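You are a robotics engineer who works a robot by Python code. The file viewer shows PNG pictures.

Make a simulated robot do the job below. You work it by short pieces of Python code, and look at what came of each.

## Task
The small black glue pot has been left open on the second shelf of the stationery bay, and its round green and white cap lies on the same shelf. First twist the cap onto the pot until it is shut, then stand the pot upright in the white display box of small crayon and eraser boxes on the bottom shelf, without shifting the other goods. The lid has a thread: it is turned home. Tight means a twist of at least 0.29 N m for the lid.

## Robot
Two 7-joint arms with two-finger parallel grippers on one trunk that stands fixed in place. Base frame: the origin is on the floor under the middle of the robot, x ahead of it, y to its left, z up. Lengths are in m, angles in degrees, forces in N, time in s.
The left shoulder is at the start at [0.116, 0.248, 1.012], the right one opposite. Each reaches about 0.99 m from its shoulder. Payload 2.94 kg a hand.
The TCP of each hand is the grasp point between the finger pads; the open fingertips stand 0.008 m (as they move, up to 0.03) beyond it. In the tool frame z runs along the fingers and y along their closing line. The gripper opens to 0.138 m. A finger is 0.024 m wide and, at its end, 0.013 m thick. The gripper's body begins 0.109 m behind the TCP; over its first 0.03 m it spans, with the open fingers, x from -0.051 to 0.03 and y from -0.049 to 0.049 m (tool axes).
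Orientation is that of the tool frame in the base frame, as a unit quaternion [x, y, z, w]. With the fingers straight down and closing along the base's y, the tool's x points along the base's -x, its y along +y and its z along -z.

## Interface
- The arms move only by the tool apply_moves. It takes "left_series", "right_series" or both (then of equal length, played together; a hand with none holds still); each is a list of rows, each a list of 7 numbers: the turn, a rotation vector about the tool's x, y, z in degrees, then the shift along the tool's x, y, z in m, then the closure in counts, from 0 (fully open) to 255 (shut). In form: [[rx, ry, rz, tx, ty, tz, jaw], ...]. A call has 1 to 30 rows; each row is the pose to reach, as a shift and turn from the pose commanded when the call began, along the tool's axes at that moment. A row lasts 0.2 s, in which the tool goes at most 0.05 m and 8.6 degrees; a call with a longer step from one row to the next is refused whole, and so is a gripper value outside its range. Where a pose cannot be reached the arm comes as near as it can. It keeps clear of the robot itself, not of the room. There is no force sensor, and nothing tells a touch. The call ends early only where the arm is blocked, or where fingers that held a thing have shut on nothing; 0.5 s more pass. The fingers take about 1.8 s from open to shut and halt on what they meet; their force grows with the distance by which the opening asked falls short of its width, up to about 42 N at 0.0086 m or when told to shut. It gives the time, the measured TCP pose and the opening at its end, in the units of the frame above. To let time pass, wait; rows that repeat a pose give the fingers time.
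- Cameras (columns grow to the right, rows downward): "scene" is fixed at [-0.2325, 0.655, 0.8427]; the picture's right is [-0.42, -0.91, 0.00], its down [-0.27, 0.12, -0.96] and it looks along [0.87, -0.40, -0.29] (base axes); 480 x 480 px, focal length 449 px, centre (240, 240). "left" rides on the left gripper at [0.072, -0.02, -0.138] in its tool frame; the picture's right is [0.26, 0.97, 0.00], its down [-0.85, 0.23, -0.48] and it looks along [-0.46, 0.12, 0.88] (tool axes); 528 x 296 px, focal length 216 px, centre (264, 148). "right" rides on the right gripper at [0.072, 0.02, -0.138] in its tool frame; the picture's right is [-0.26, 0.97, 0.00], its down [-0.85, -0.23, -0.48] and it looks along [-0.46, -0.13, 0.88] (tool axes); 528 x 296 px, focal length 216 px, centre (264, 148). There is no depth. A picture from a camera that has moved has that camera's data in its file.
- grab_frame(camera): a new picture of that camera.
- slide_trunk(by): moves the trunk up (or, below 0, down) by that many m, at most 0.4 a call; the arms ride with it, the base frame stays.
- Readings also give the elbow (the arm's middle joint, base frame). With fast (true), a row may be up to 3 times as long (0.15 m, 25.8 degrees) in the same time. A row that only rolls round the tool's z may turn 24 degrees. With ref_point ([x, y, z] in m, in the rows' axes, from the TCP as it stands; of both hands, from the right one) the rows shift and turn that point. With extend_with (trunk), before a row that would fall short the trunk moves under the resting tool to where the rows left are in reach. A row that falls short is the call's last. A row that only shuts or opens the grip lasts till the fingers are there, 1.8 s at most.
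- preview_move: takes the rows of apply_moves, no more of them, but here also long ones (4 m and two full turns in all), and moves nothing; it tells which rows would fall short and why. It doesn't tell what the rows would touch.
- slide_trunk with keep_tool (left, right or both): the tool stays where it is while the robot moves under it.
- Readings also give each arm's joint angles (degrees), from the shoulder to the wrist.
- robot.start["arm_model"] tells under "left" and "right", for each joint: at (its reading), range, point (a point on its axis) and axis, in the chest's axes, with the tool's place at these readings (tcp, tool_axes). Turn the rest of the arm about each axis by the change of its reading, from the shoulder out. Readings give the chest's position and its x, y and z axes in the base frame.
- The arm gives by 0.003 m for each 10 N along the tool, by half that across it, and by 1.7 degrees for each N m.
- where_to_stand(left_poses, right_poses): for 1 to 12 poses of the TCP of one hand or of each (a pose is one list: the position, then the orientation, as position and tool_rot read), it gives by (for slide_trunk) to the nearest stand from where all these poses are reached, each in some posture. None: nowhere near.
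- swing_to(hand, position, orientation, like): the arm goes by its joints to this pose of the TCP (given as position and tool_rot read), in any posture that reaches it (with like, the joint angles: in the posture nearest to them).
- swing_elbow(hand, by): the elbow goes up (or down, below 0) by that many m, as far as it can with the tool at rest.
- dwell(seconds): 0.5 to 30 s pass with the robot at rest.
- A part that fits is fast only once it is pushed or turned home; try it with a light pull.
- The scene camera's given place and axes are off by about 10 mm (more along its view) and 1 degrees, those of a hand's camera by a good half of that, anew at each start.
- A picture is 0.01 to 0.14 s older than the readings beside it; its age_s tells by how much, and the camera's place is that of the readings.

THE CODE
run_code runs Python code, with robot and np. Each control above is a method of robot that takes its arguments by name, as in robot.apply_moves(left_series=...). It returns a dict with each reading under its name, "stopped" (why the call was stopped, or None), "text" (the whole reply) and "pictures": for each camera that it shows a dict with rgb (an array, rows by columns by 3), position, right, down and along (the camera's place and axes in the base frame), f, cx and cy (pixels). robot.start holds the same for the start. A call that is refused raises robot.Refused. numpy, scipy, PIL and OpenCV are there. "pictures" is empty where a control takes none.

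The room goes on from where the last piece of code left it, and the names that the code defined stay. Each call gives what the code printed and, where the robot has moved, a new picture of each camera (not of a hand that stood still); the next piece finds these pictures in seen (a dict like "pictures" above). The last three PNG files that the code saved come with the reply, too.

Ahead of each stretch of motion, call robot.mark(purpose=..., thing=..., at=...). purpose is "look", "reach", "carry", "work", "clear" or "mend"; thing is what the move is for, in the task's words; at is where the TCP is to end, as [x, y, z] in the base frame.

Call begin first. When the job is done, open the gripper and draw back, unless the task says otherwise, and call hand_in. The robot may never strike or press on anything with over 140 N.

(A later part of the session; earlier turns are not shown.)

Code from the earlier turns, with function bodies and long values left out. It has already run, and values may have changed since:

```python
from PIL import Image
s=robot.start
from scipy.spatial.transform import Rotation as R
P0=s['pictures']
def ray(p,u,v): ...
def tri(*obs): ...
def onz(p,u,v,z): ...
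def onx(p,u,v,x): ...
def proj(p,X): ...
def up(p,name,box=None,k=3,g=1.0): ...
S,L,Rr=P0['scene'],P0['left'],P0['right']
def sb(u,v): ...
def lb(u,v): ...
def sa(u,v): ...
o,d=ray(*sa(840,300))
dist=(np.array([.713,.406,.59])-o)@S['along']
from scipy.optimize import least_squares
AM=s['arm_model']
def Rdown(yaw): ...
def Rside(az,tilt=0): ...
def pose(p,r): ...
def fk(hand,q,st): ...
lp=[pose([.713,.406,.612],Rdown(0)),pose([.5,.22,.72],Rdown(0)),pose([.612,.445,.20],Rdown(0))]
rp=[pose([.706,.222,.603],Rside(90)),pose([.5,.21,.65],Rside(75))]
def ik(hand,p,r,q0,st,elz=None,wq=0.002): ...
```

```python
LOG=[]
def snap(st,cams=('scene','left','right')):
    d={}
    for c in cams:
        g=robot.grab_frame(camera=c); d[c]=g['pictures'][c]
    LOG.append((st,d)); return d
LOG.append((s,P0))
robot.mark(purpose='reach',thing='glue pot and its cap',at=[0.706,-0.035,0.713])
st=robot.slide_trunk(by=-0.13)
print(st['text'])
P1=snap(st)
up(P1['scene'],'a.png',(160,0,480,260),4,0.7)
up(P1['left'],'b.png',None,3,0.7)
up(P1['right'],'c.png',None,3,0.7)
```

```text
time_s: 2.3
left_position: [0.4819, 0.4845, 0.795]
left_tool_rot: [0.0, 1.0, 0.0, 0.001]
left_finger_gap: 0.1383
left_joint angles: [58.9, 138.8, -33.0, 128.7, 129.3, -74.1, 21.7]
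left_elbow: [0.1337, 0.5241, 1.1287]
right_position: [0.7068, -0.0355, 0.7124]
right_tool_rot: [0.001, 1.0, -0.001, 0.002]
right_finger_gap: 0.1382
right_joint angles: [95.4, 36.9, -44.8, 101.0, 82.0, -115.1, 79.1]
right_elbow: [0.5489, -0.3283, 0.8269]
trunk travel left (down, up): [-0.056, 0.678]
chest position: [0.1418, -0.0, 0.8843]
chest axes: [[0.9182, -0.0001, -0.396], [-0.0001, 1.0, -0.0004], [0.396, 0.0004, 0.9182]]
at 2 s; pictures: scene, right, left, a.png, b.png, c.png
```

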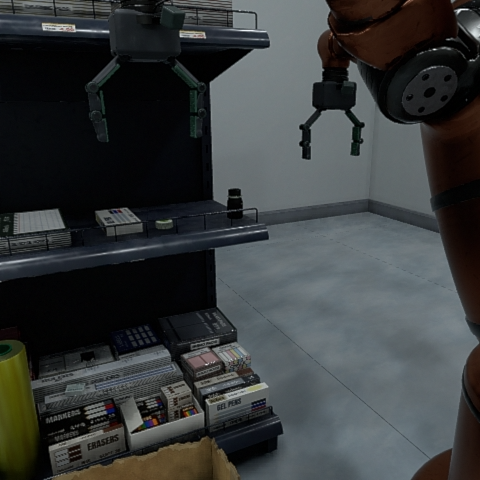

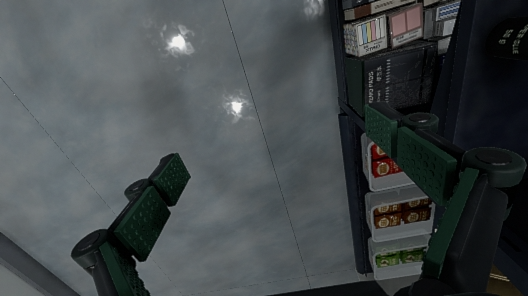

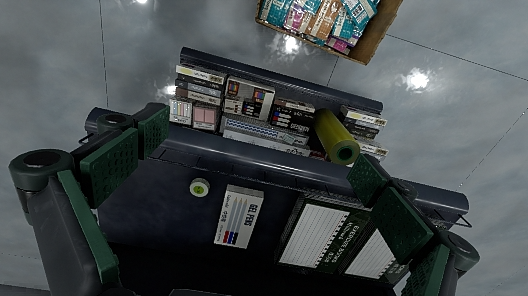

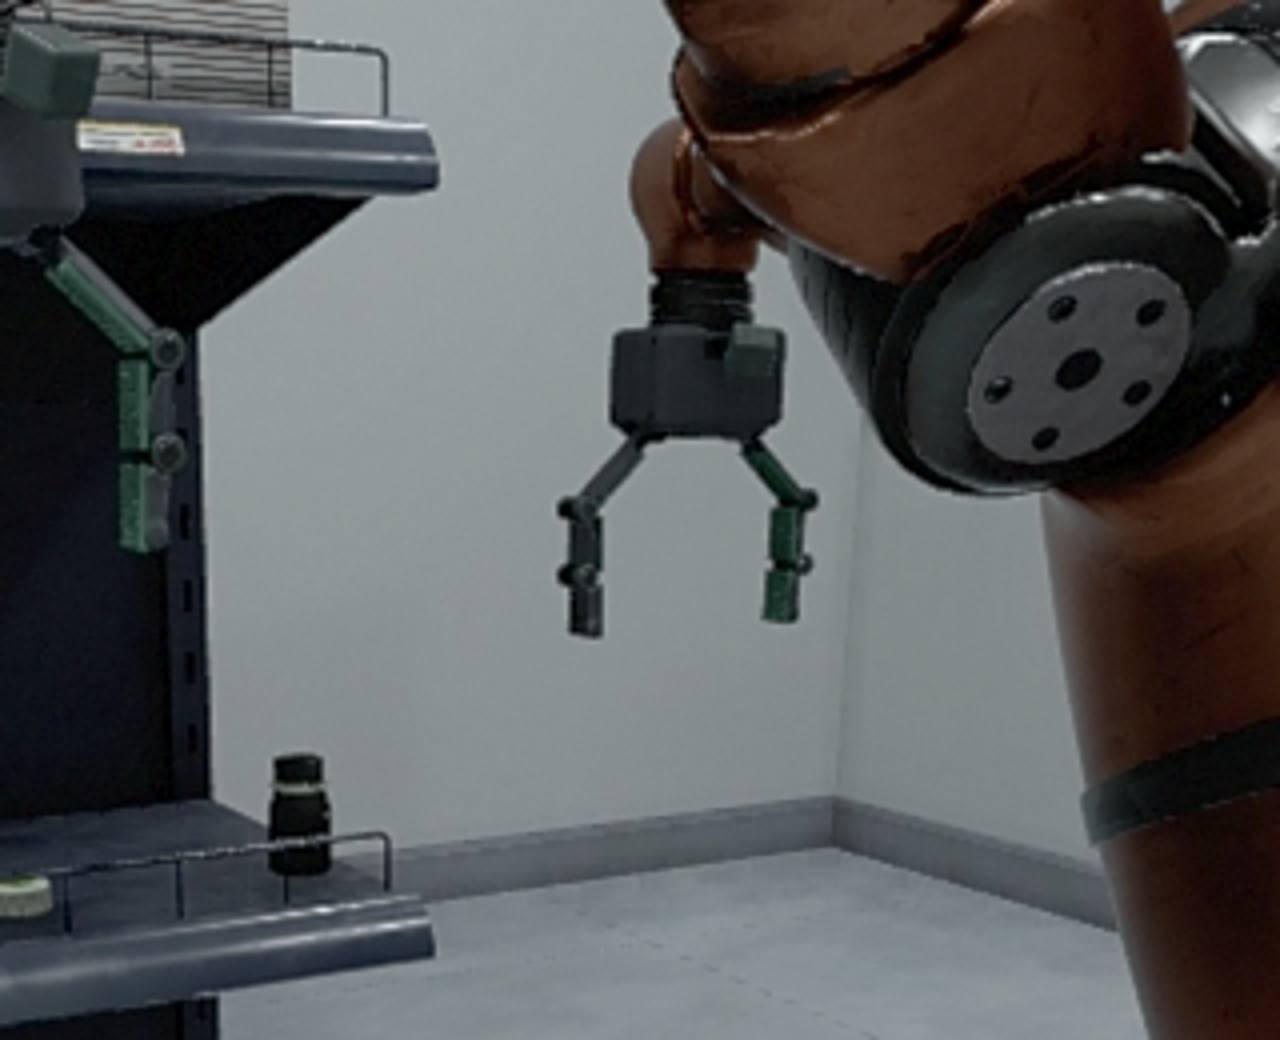

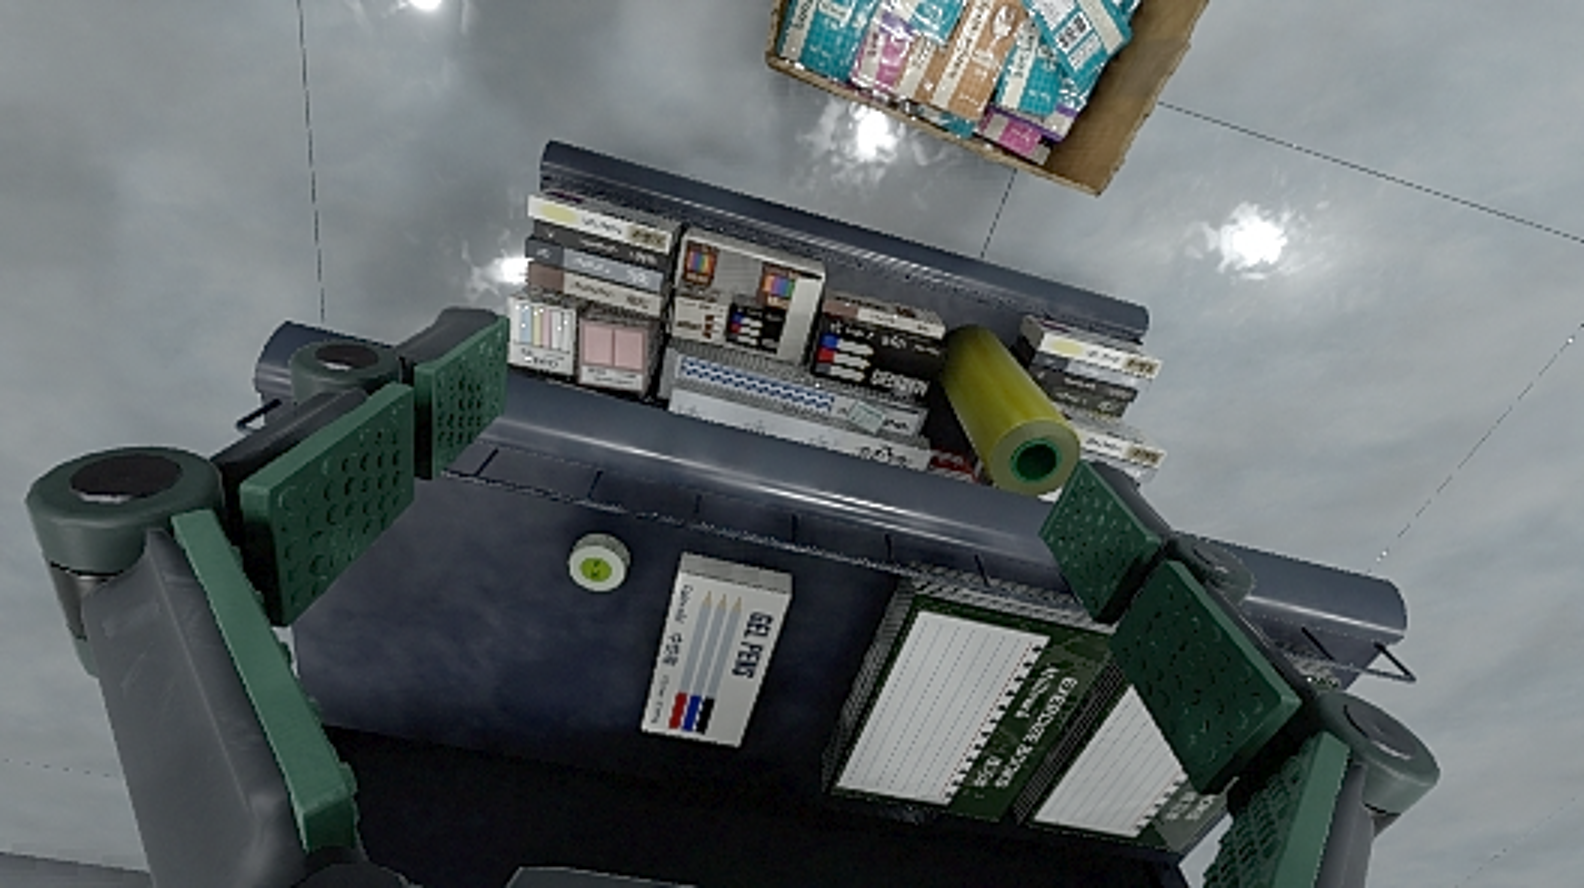

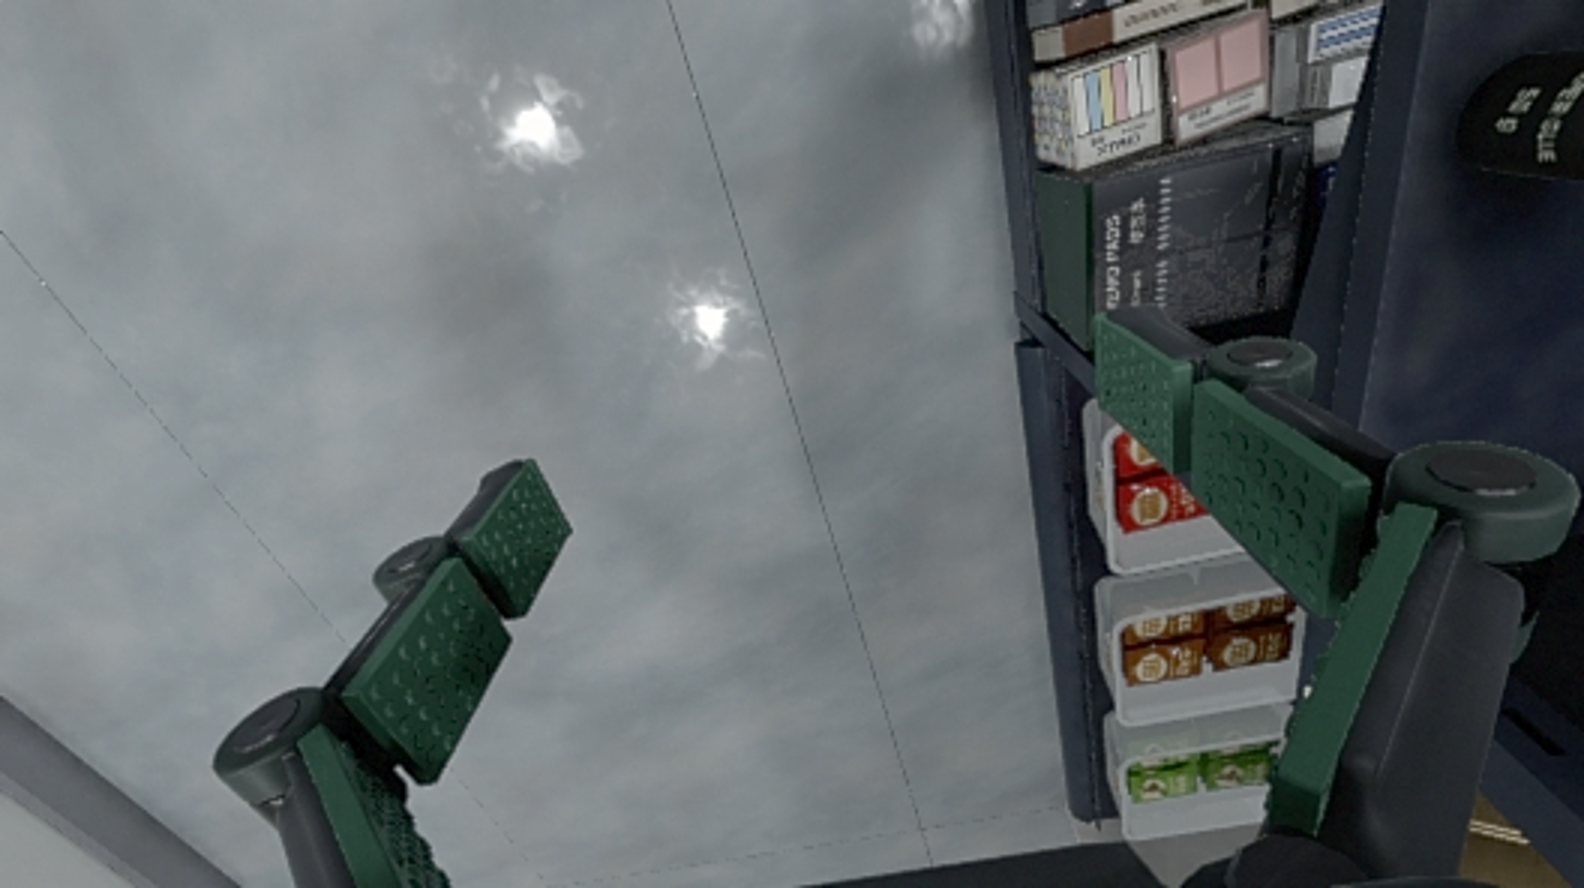

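```python
from PIL import ImageDraw
def tool(st,h): return np.array(st[h+'_position']),R.from_quat(st[h+'_tool_rot'])
def over(p,name,box,k,pts=(),lines=(),g=0.6):
    a=p['rgb'].astype(float)/255
    im=Image.fromarray((a**g*255).astype(np.uint8)).crop(box)
    im=im.resize((int(im.width*k),int(im.height*k)),Image.BICUBIC);d=ImageDraw.Draw(im)
    f=lambda X:tuple((proj(p,X)-box[:2])*k)
    for X in pts:
        u,v=f(X);d.ellipse([u-2,v-2,u+2,v+2],fill='red')
    for l in lines: d.line([f(X) for X in l],fill='yellow',width=1)
    im.save(name)
def pads(st,h,ext=0.008,ln=0.028):
    p,r=tool(st,h);g=st[h+'_finger_gap']/2
    return [[p+r.apply([x,sg*g,z]) for x,z in((.012,ext),(-.012,ext),(-.012,ext-ln),(.012,ext-ln),(.012,ext))] for sg in(-1,1)]
st1=st
w=fk('right',st['right_joint angles'],st)[2][5]
over(P1['scene'],'a.png',(80,20,380,180),5,[w],pads(st,'left')+pads(st,'right'))
over(P1['left'],'b.png',(110,80,410,230),5,[],pads(st,'left'))
over(P1['right'],'c.png',(120,80,420,230),5,[],pads(st,'right'))
for h in('left','right'):
  for stt,PP in LOG:
    p,r=tool(stt,h);c=PP[h]
    print(h,r.inv().apply(c['position']-p),r.inv().apply([c['right'],c['down'],c['along']]).ravel())
```

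```text
left [ 0.0714 -0.0194 -0.1374] [ 0.2612  0.9653 -0.0003 -0.8486  0.2296 -0.4766 -0.46    0.1247  0.8791]
left [ 0.072  -0.0204 -0.1382] [ 0.2632  0.9648  0.0015 -0.848   0.232  -0.4766 -0.4601  0.1241  0.8791]
right [ 0.0736  0.0196 -0.1371] [-0.2628  0.9649  0.0014 -0.8489 -0.2305 -0.4757 -0.4586 -0.1262  0.8797]
right [ 0.0737  0.0205 -0.1377] [-0.2596  0.9657 -0.0011 -0.8504 -0.2291 -0.4738 -0.4578 -0.1221  0.8806]
at 2 s; pictures: a.png, b.png, c.png
```

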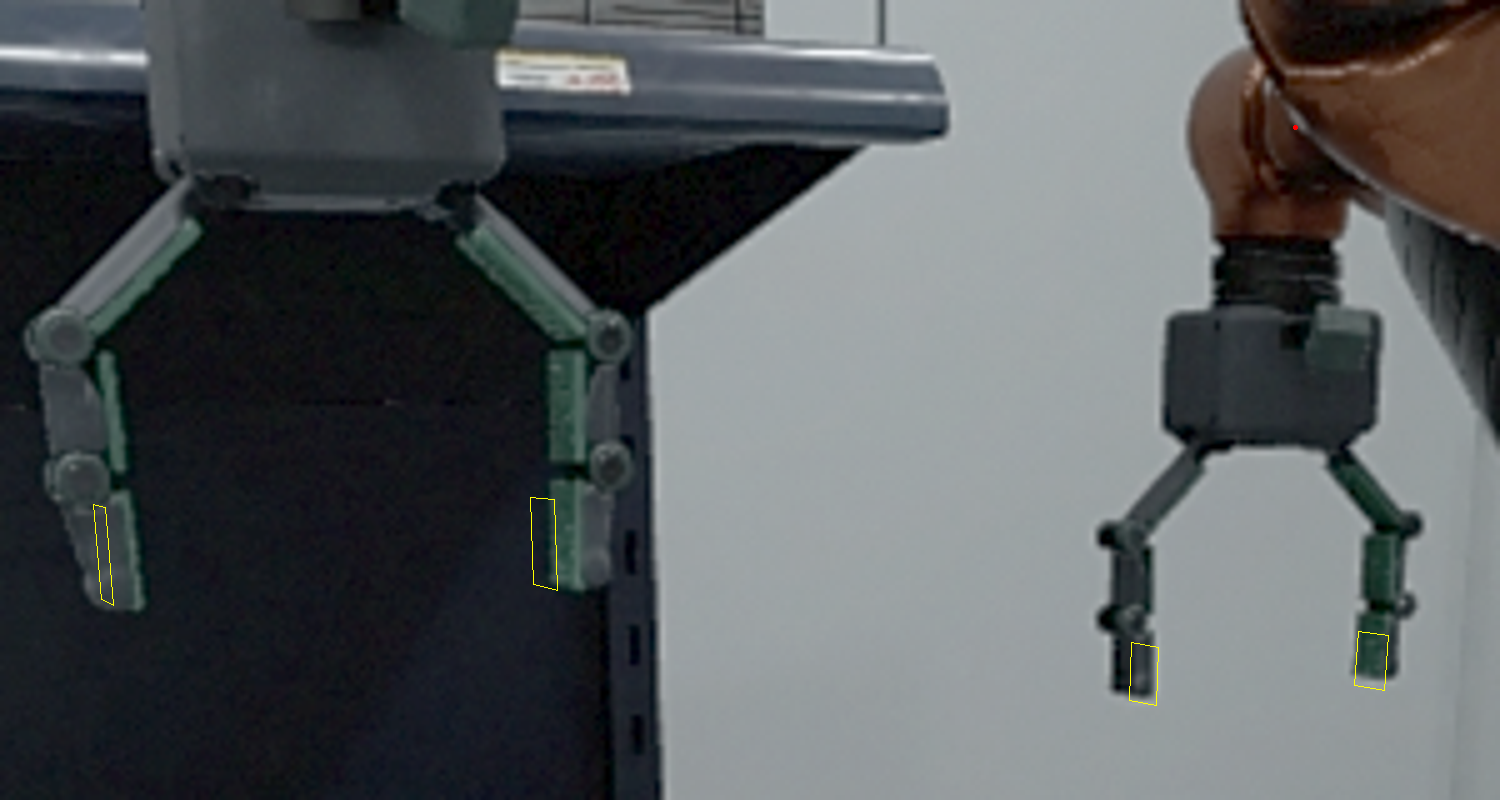

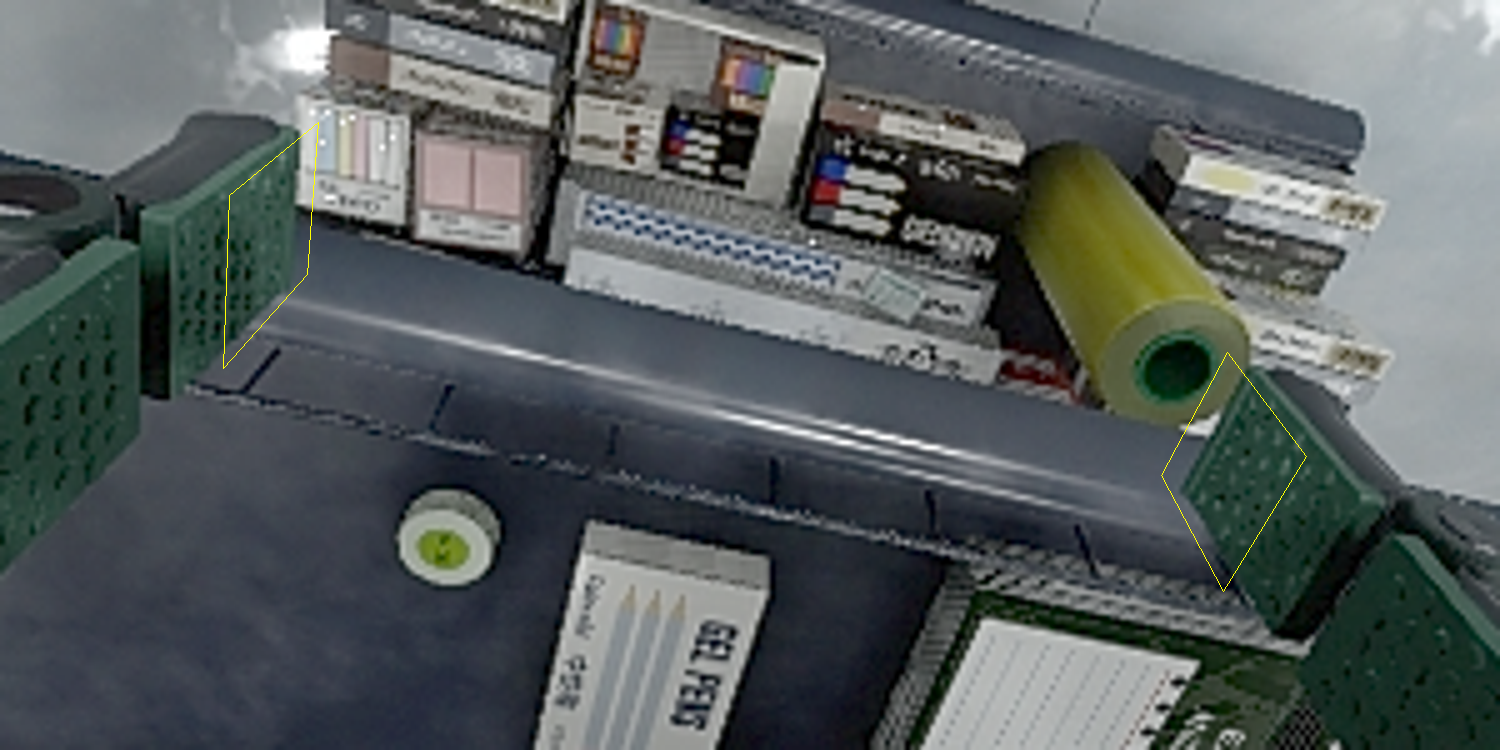

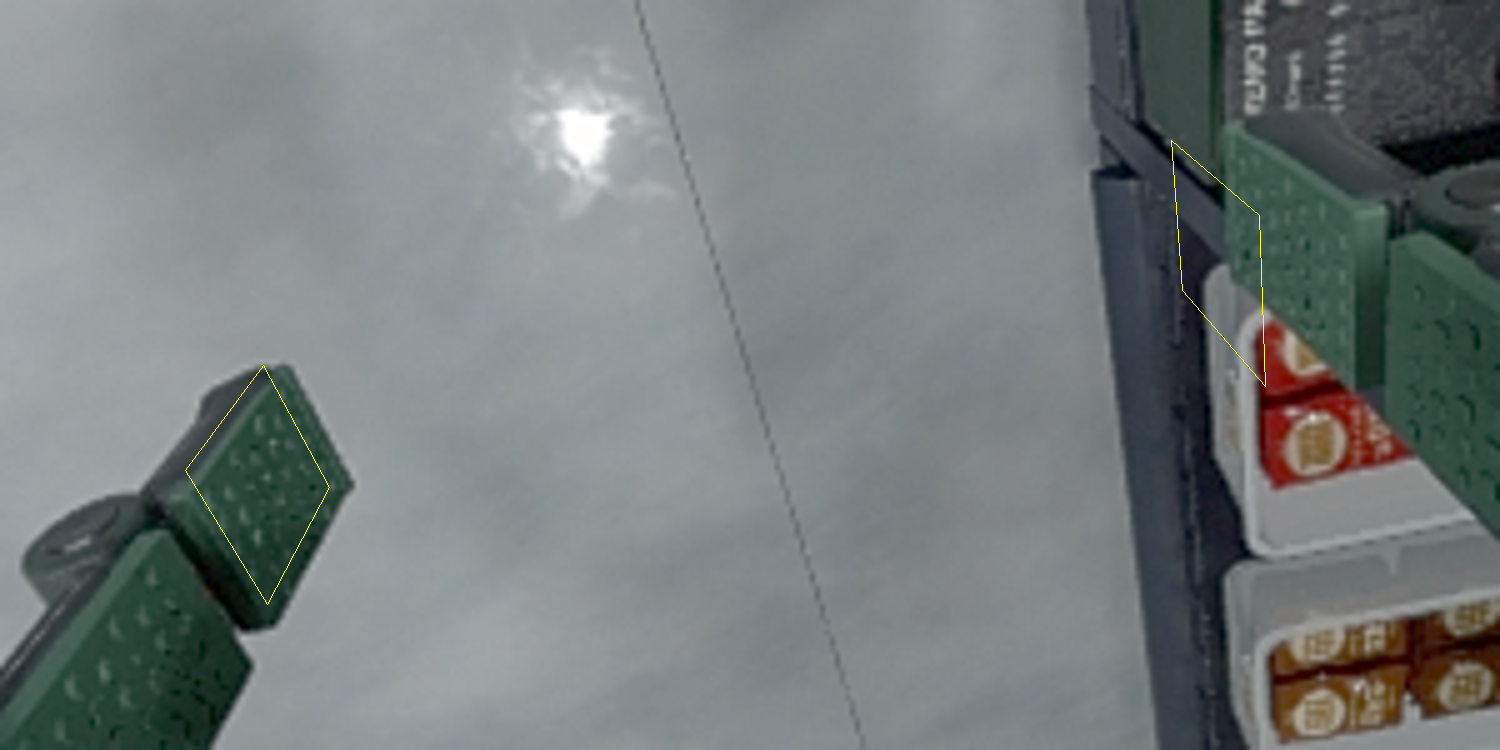

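```python
from scipy.spatial.transform import Slerp
from scipy.interpolate import PchipInterpolator
CMD={'left':[np.array([0.4815,0.4835,0.7947]),Rdown(0),0],'right':[np.array([0.7064,-0.035,0.7127]),Rdown(0),0]}
def rows_from(h,poses):
    p0,r0,_=CMD[h]
    out=[];prev=np.zeros(3)
    for p,r,j in poses:
        v=(r0.inv()*r).as_rotvec(degrees=True);n=np.linalg.norm(v)
        if n>1e-6:
            v2=v*(1-360/n)
            if np.linalg.norm(v2-prev)<np.linalg.norm(v-prev):v=v2
        prev=v
        out.append([float(x) for x in list(v)+list(r0.inv().apply(np.array(p)-p0))+[j]])
    return out
def path(h,wps,n,ts=None,ease=True):
    # smooth path through waypoints (p,r,jaw) from the commanded pose
    W=[tuple(CMD[h])]+list(wps)
    Pp=np.array([w[0] for w in W],float);Rs=R.concatenate([w[1] for w in W]);J=np.array([w[2] for w in W],float)
    if ts is None:
        d=[max(np.linalg.norm(Pp[i+1]-Pp[i])/0.03,np.degrees((Rs[i].inv()*Rs[i+1]).magnitude())/7,1e-3) for i in range(len(W)-1)]
        ts=np.r_[0,np.cumsum(d)]/sum(d)
    ts=np.array(ts,float);ts[-1]=1
    u=np.arange(1,n+1)/n
    if ease:u=0.5*u+0.5*(3*u**2-2*u**3)
    u=np.clip(u,0,1)
    pp=PchipInterpolator(ts,Pp)(u);rr=Slerp(ts,Rs)(u);jj=np.interp(u,ts,J)
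    return [(pp[i],rr[i],float(round(jj[i]))) for i in range(n)]
def go(left=None,right=None,preview=False,**kw):
    a={}
    if left:a['left_series']=rows_from('left',left)
    if right:a['right_series']=rows_from('right',right)
    if preview:return robot.preview_move(**a)
    o=robot.apply_moves(**a,**kw)
    for h,ps in(('left',left),('right',right)):
        if ps:
            CMD[h]=[np.array(ps[-1][0],float),ps[-1][1],ps[-1][2]]
            p,r=tool(o,h);print(h,'err mm',((p-CMD[h][0])*1000).round(1),'deg',(r*CMD[h][1].inv()).as_rotvec(degrees=True).round(2))
    print('stopped',o['stopped']);print(o['text'])
    return o
def Rtilt(t,yaw=0): return R.from_euler('y',-t,degrees=True)*Rdown(yaw)
print(Rtilt(30).apply([0,0,1]))
lpth=path('left',[([0.60,0.41,0.675],Rtilt(30),130)],18)
rpth=path('right',[([0.695,0.10,0.625],Rside(85,10),120)],18)
o=go(lpth,rpth,preview=True);print(o)
q0=np.array(st['left_joint angles'])
for e in (0.8,0.85,0.9):
    q,err,pts=ik('left',[0.60,0.41,0.675],Rtilt(30),[75,83,-42,107,89,-93,43],st,e);print(q.round(0),err,pts[3])
q1,err,pts=ik('left',[0.60,0.41,0.675],Rtilt(30),[75,83,-42,107,89,-93,43],st,0.85)
for u in np.linspace(0,1,9):
    t,r,pts,_=fk('left',q0+(q1-q0)*u,st);print(t,pts[5],pts[3])
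q=q0
for p,r,j in lpth[::2]+[lpth[-1]]:
    q,err,pts=ik('left',p,r,q,st);print(q.round(0),pts[3])
q=np.array(st['right_joint angles'])
for p,r,j in rpth[::2]+[rpth[-1]]:
    q,err,pts=ik('right',p,r,q,st);print(q.round(0),pts[3])
```

```text
[ 0.5    0.    -0.866]
{'stopped': None, 'text': 'every row is in reach', 'every row is in reach': '', 'pictures': {}}
[ 10.  79.  19. 143.  63. -83.  51.] 1.679602814384991e-05 [0.1946 0.6152 0.7996]
[  2.  86.  22. 143.  64. -75.  54.] 2.193739105967407e-05 [0.187  0.6224 0.8492]
[ -8.  93.  28. 142.  65. -68.  57.] 3.020497246852477e-05 [0.1832 0.6228 0.8983]
[0.4809 0.4827 0.794 ] [0.4805 0.4827 1.051 ] [0.1332 0.5243 1.1258]
[0.5056 0.4689 0.7641] [0.5082 0.4529 1.0206] [0.1726 0.5428 1.1076]
[0.5282 0.451  0.7351] [0.5251 0.4266 0.991 ] [0.2048 0.5605 1.0808]
[0.5481 0.4307 0.7092] [0.5324 0.4056 0.9645] [0.2282 0.577  1.0471]
[0.565  0.411  0.6885] [0.5319 0.3913 0.9426] [0.2415 0.5918 1.0085]
[0.5789 0.3955 0.6744] [0.5249 0.3847 0.9254] [0.244  0.6044 0.9671]
[0.59   0.388  0.6678] [0.5123 0.3861 0.9127] [0.2354 0.6141 0.9252]
[0.5976 0.392  0.6683] [0.4946 0.3949 0.9037] [0.2162 0.6204 0.8852]
[0.6   0.41  0.675] [0.4716 0.4099 0.8976] [0.187  0.6224 0.8492]
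[ 59. 139. -33. 129. 129. -73.  22.] [0.1345 0.5253 1.1249]
[ 59. 138. -34. 131. 126. -69.  24.] [0.1364 0.5268 1.1235]
[ 58. 138. -35. 134. 123. -63.  27.] [0.1398 0.5288 1.1218]
[ 57. 137. -36. 136. 117. -57.  31.] [0.1453 0.5311 1.1198]
[ 55. 136. -37. 139. 110. -50.  37.] [0.1533 0.5342 1.1171]
[ 52. 134. -38. 142. 100. -44.  44.] [0.1637 0.5391 1.112 ]
[ 39. 139. -33. 143.  90. -31.  54.] [0.1872 0.5132 1.1405]
[ 26. 145. -32. 143.  68. -17.  74.] [0.2188 0.4793 1.1666]
[ 27. 138. -33. 143.  56. -22.  82.] [0.2193 0.5123 1.1372]
[ 28. 136. -34. 143.  52. -24.  83.] [0.2197 0.5239 1.1248]
[  95.   37.  -44.   99.   84. -114.   81.] [ 0.5494 -0.3254  0.8242]
[  93.   36.  -41.   96.   87. -111.   85.] [ 0.5465 -0.3261  0.8105]
[  89.   35.  -37.   94.   90. -107.   91.] [ 0.5404 -0.3298  0.7896]
[  85.   34.  -32.   92.   93. -101.   99.] [ 0.5292 -0.3367  0.7607]
[ 78.  33. -28.  93.  95. -94. 106.] [ 0.5109 -0.3449  0.7239]
[ 71.  32. -24.  95.  95. -85. 114.] [ 0.4849 -0.3508  0.6823]
[ 63.  29. -21.  98.  94. -76. 121.] [ 0.4528 -0.3511  0.6409]
[ 57.  26. -19. 102.  91. -68. 127.] [ 0.4189 -0.3449  0.6051]
[ 52.  23. -18. 104.  87. -61. 132.] [ 0.3891 -0.3347  0.5785]
[ 50.  22. -18. 105.  86. -59. 134.] [ 0.3776 -0.3297  0.5694]
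at 2 s; pictures: scene
```

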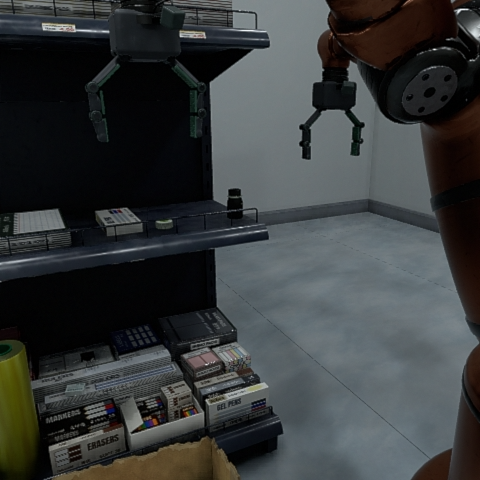

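```python
for p,t in(([0.60,0.42,0.675],25),([0.60,0.42,0.67],22),([0.61,0.43,0.67],28)):
    q1,err,pts=ik('left',p,Rtilt(t),[60,83,-30,120,89,-93,43],st,0.86);print(p,t,q1.round(0),err)
    for u in np.linspace(0,1,7):
        tt,r,pts,_=fk('left',q0+(q1-q0)*u,st);print('  ',tt,pts[5],pts[3])
    q=q1
    for pp,t2 in(([0.66,.41,.65],25),([0.70,.41,.64],12),([0.713,.406,.612],0)):
        q,err,pts=ik('left',pp,Rtilt(t2),q,st);print('   ->',q.round(0),pts[3],pts[5])
```

```text
[0.6, 0.42, 0.675] 25 [  6.  88.  21. 139.  72. -78.  51.] 1.778148254003585e-05
   [0.4809 0.4827 0.794 ] [0.4805 0.4827 1.051 ] [0.1332 0.5243 1.1258]
   [0.5123 0.4634 0.7587] [0.5149 0.4462 1.0151] [0.1822 0.548  1.1008]
   [0.5399 0.4397 0.7255] [0.5328 0.4168 0.9814] [0.2188 0.57   1.0626]
   [0.5628 0.4165 0.6985] [0.5373 0.398  0.9536] [0.24   0.5896 1.0148]
   [0.5811 0.4006 0.6808] [0.5311 0.3922 0.9328] [0.2439 0.6057 0.962 ]
   [0.5943 0.3997 0.6733] [0.5158 0.4    0.9181] [0.23   0.617  0.9086]
   [0.6   0.42  0.675] [0.4915 0.4199 0.9079] [0.1991 0.6221 0.8593]
   -> [ 29.  83.  -2. 131.  66. -81.  50.] [0.2596 0.6088 0.8209] [0.5514 0.41   0.8829]
   -> [ 51.  74. -16. 115.  74. -97.  43.] [0.3425 0.5741 0.7949] [0.6466 0.41   0.8914]
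   -> [  61.   68.  -24.  102.   76. -106.   39.] [0.3922 0.5408 0.7815] [0.7131 0.406  0.869 ]
[0.6, 0.42, 0.67] 22 [ 10.  88.  18. 137.  74. -81.  50.] 1.6876497298466762e-05
   [0.4809 0.4827 0.794 ] [0.4805 0.4827 1.051 ] [0.1332 0.5243 1.1258]
   [0.5109 0.4648 0.7604] [0.5144 0.4487 1.0169] [0.1806 0.5482 1.1006]
   [0.5378 0.443  0.7286] [0.5333 0.4209 0.9846] [0.2168 0.57   1.063 ]
   [0.5606 0.4216 0.702 ] [0.5398 0.4026 0.9574] [0.239  0.5892 1.0163]
   [0.5792 0.4063 0.6831] [0.5363 0.396  0.9362] [0.2457 0.6049 0.9642]
   [0.593  0.4039 0.6727] [0.5243 0.4021 0.9204] [0.236  0.6158 0.9105]
   [0.6  0.42 0.67] [0.5038 0.4199 0.9083] [0.2106 0.6209 0.8595]
   -> [ 29.  83.  -2. 131.  66. -81.  50.] [0.2596 0.6089 0.8212] [0.5514 0.41   0.8829]
   -> [ 51.  74. -16. 115.  74. -97.  43.] [0.3425 0.5742 0.7951] [0.6466 0.41   0.8914]
   -> [  61.   68.  -24.  102.   76. -106.   39.] [0.3922 0.5409 0.7817] [0.7131 0.406  0.869 ]
[0.61, 0.43, 0.67] 28 [  2.  87.  22. 138.  68. -74.  50.] 1.7782393897964102e-05
   [0.4809 0.4827 0.794 ] [0.4805 0.4827 1.051 ] [0.1332 0.5243 1.1258]
   [0.5159 0.465  0.7571] [0.5161 0.4471 1.0134] [0.1836 0.5479 1.1009]
   [0.5466 0.4416 0.7218] [0.5347 0.4189 0.9775] [0.2206 0.5701 1.0619]
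   [0.5717 0.4184 0.693 ] [0.5392 0.4017 0.9474] [0.2408 0.59   1.0132]
   [0.5913 0.4034 0.6744] [0.5324 0.3979 0.9245] [0.2423 0.6065 0.9598]
   [0.605  0.4051 0.6671] [0.5158 0.4079 0.9081] [0.2248 0.6179 0.9067]
   [0.61 0.43 0.67] [0.4894 0.4299 0.8969] [0.1895 0.6228 0.8593]
   -> [ 29.  84.  -3. 131.  66. -80.  50.] [0.2592 0.6096 0.8254] [0.5514 0.41   0.8829]
   -> [ 52.  75. -16. 115.  74. -96.  43.] [0.3422 0.5749 0.7972] [0.6466 0.41   0.8914]
   -> [  62.   68.  -24.  102.   77. -106.   39.] [0.392  0.5415 0.7832] [0.7131 0.406  0.869 ]
at 2 s; pictures: none, as the robot has not moved
```

```python
pL=[0.60,0.42,0.675];rL=Rtilt(25)
q1,err,pts=ik('left',pL,rL,[60,83,-30,120,89,-93,43],st,0.86)
robot.mark(purpose='reach',thing='green and white cap',at=pL)
st=robot.swing_to(hand='left',position=pL,orientation=[float(v) for v in rL.as_quat()],like=[float(v) for v in q1])
print(st['text'],st['stopped'])
CMD['left']=[np.array(pL),rL,0]
robot.mark(purpose='reach',thing='black glue pot',at=[0.697,0.12,0.625])
rpth=path('right',[([0.697,0.12,0.625],Rside(85,10),120)],21)
st=go(right=rpth)
P2=snap(st);st2=st
up(P2['scene'],'a.png',(60,0,420,280),4,0.6)
up(P2['left'],'b.png',None,3,0.7)
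up(P2['right'],'c.png',None,3,0.7)
```

```text
time_s: 5.1
left_position: [0.6002, 0.4204, 0.6743]
left_tool_rot: [0.0, 0.976, -0.001, 0.216]
left_finger_gap: 0.1383
left_joint angles: [4.9, 87.5, 23.2, 139.5, 72.1, -78.8, 51.1]
left_elbow: [0.1987, 0.6225, 0.857]
right_position: [0.7059, -0.0336, 0.7133]
right_tool_rot: [0.001, 1.0, -0.001, 0.002]
right_finger_gap: 0.1382
right_joint angles: [96.0, 37.1, -44.3, 101.3, 82.4, -115.6, 79.5]
right_elbow: [0.5514, -0.3273, 0.8246]
trunk travel left (down, up): [-0.056, 0.678]
chest position: [0.1444, 0.0006, 0.8804]
chest axes: [[0.916, -0.0001, -0.4011], [-0.0001, 1.0, -0.0003], [0.4011, 0.0003, 0.916]] None
right err mm [-1.  -0.7 -1.2] deg [ 0.   -0.09  0.06]
stopped None
time_s: 9.9
left_position: [0.6004, 0.4203, 0.674]
left_tool_rot: [0.0, 0.977, -0.001, 0.215]
left_finger_gap: 0.1383
left_joint angles: [5.7, 87.3, 21.4, 139.3, 71.4, -78.7, 51.0]
left_elbow: [0.2002, 0.621, 0.8585]
right_position: [0.696, 0.1193, 0.6238]
right_tool_rot: [0.564, 0.518, 0.474, -0.434]
right_finger_gap: 0.0726
right_joint angles: [57.3, 33.7, -34.2, 104.2, 95.5, -41.1, 134.6]
right_elbow: [0.4183, -0.3811, 0.6213]
right joints allow a turn about the tool's z of: [40.0, -300.0]
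trunk travel left (down, up): [-0.056, 0.678]
chest position: [0.1429, 0.0001, 0.8851]
chest axes: [[0.9182, -0.0001, -0.3962], [0.0, 1.0, -0.0003], [0.3962, 0.0003, 0.9182]]
at 10 s; pictures: scene, right, left, a.png, b.png, c.png
```

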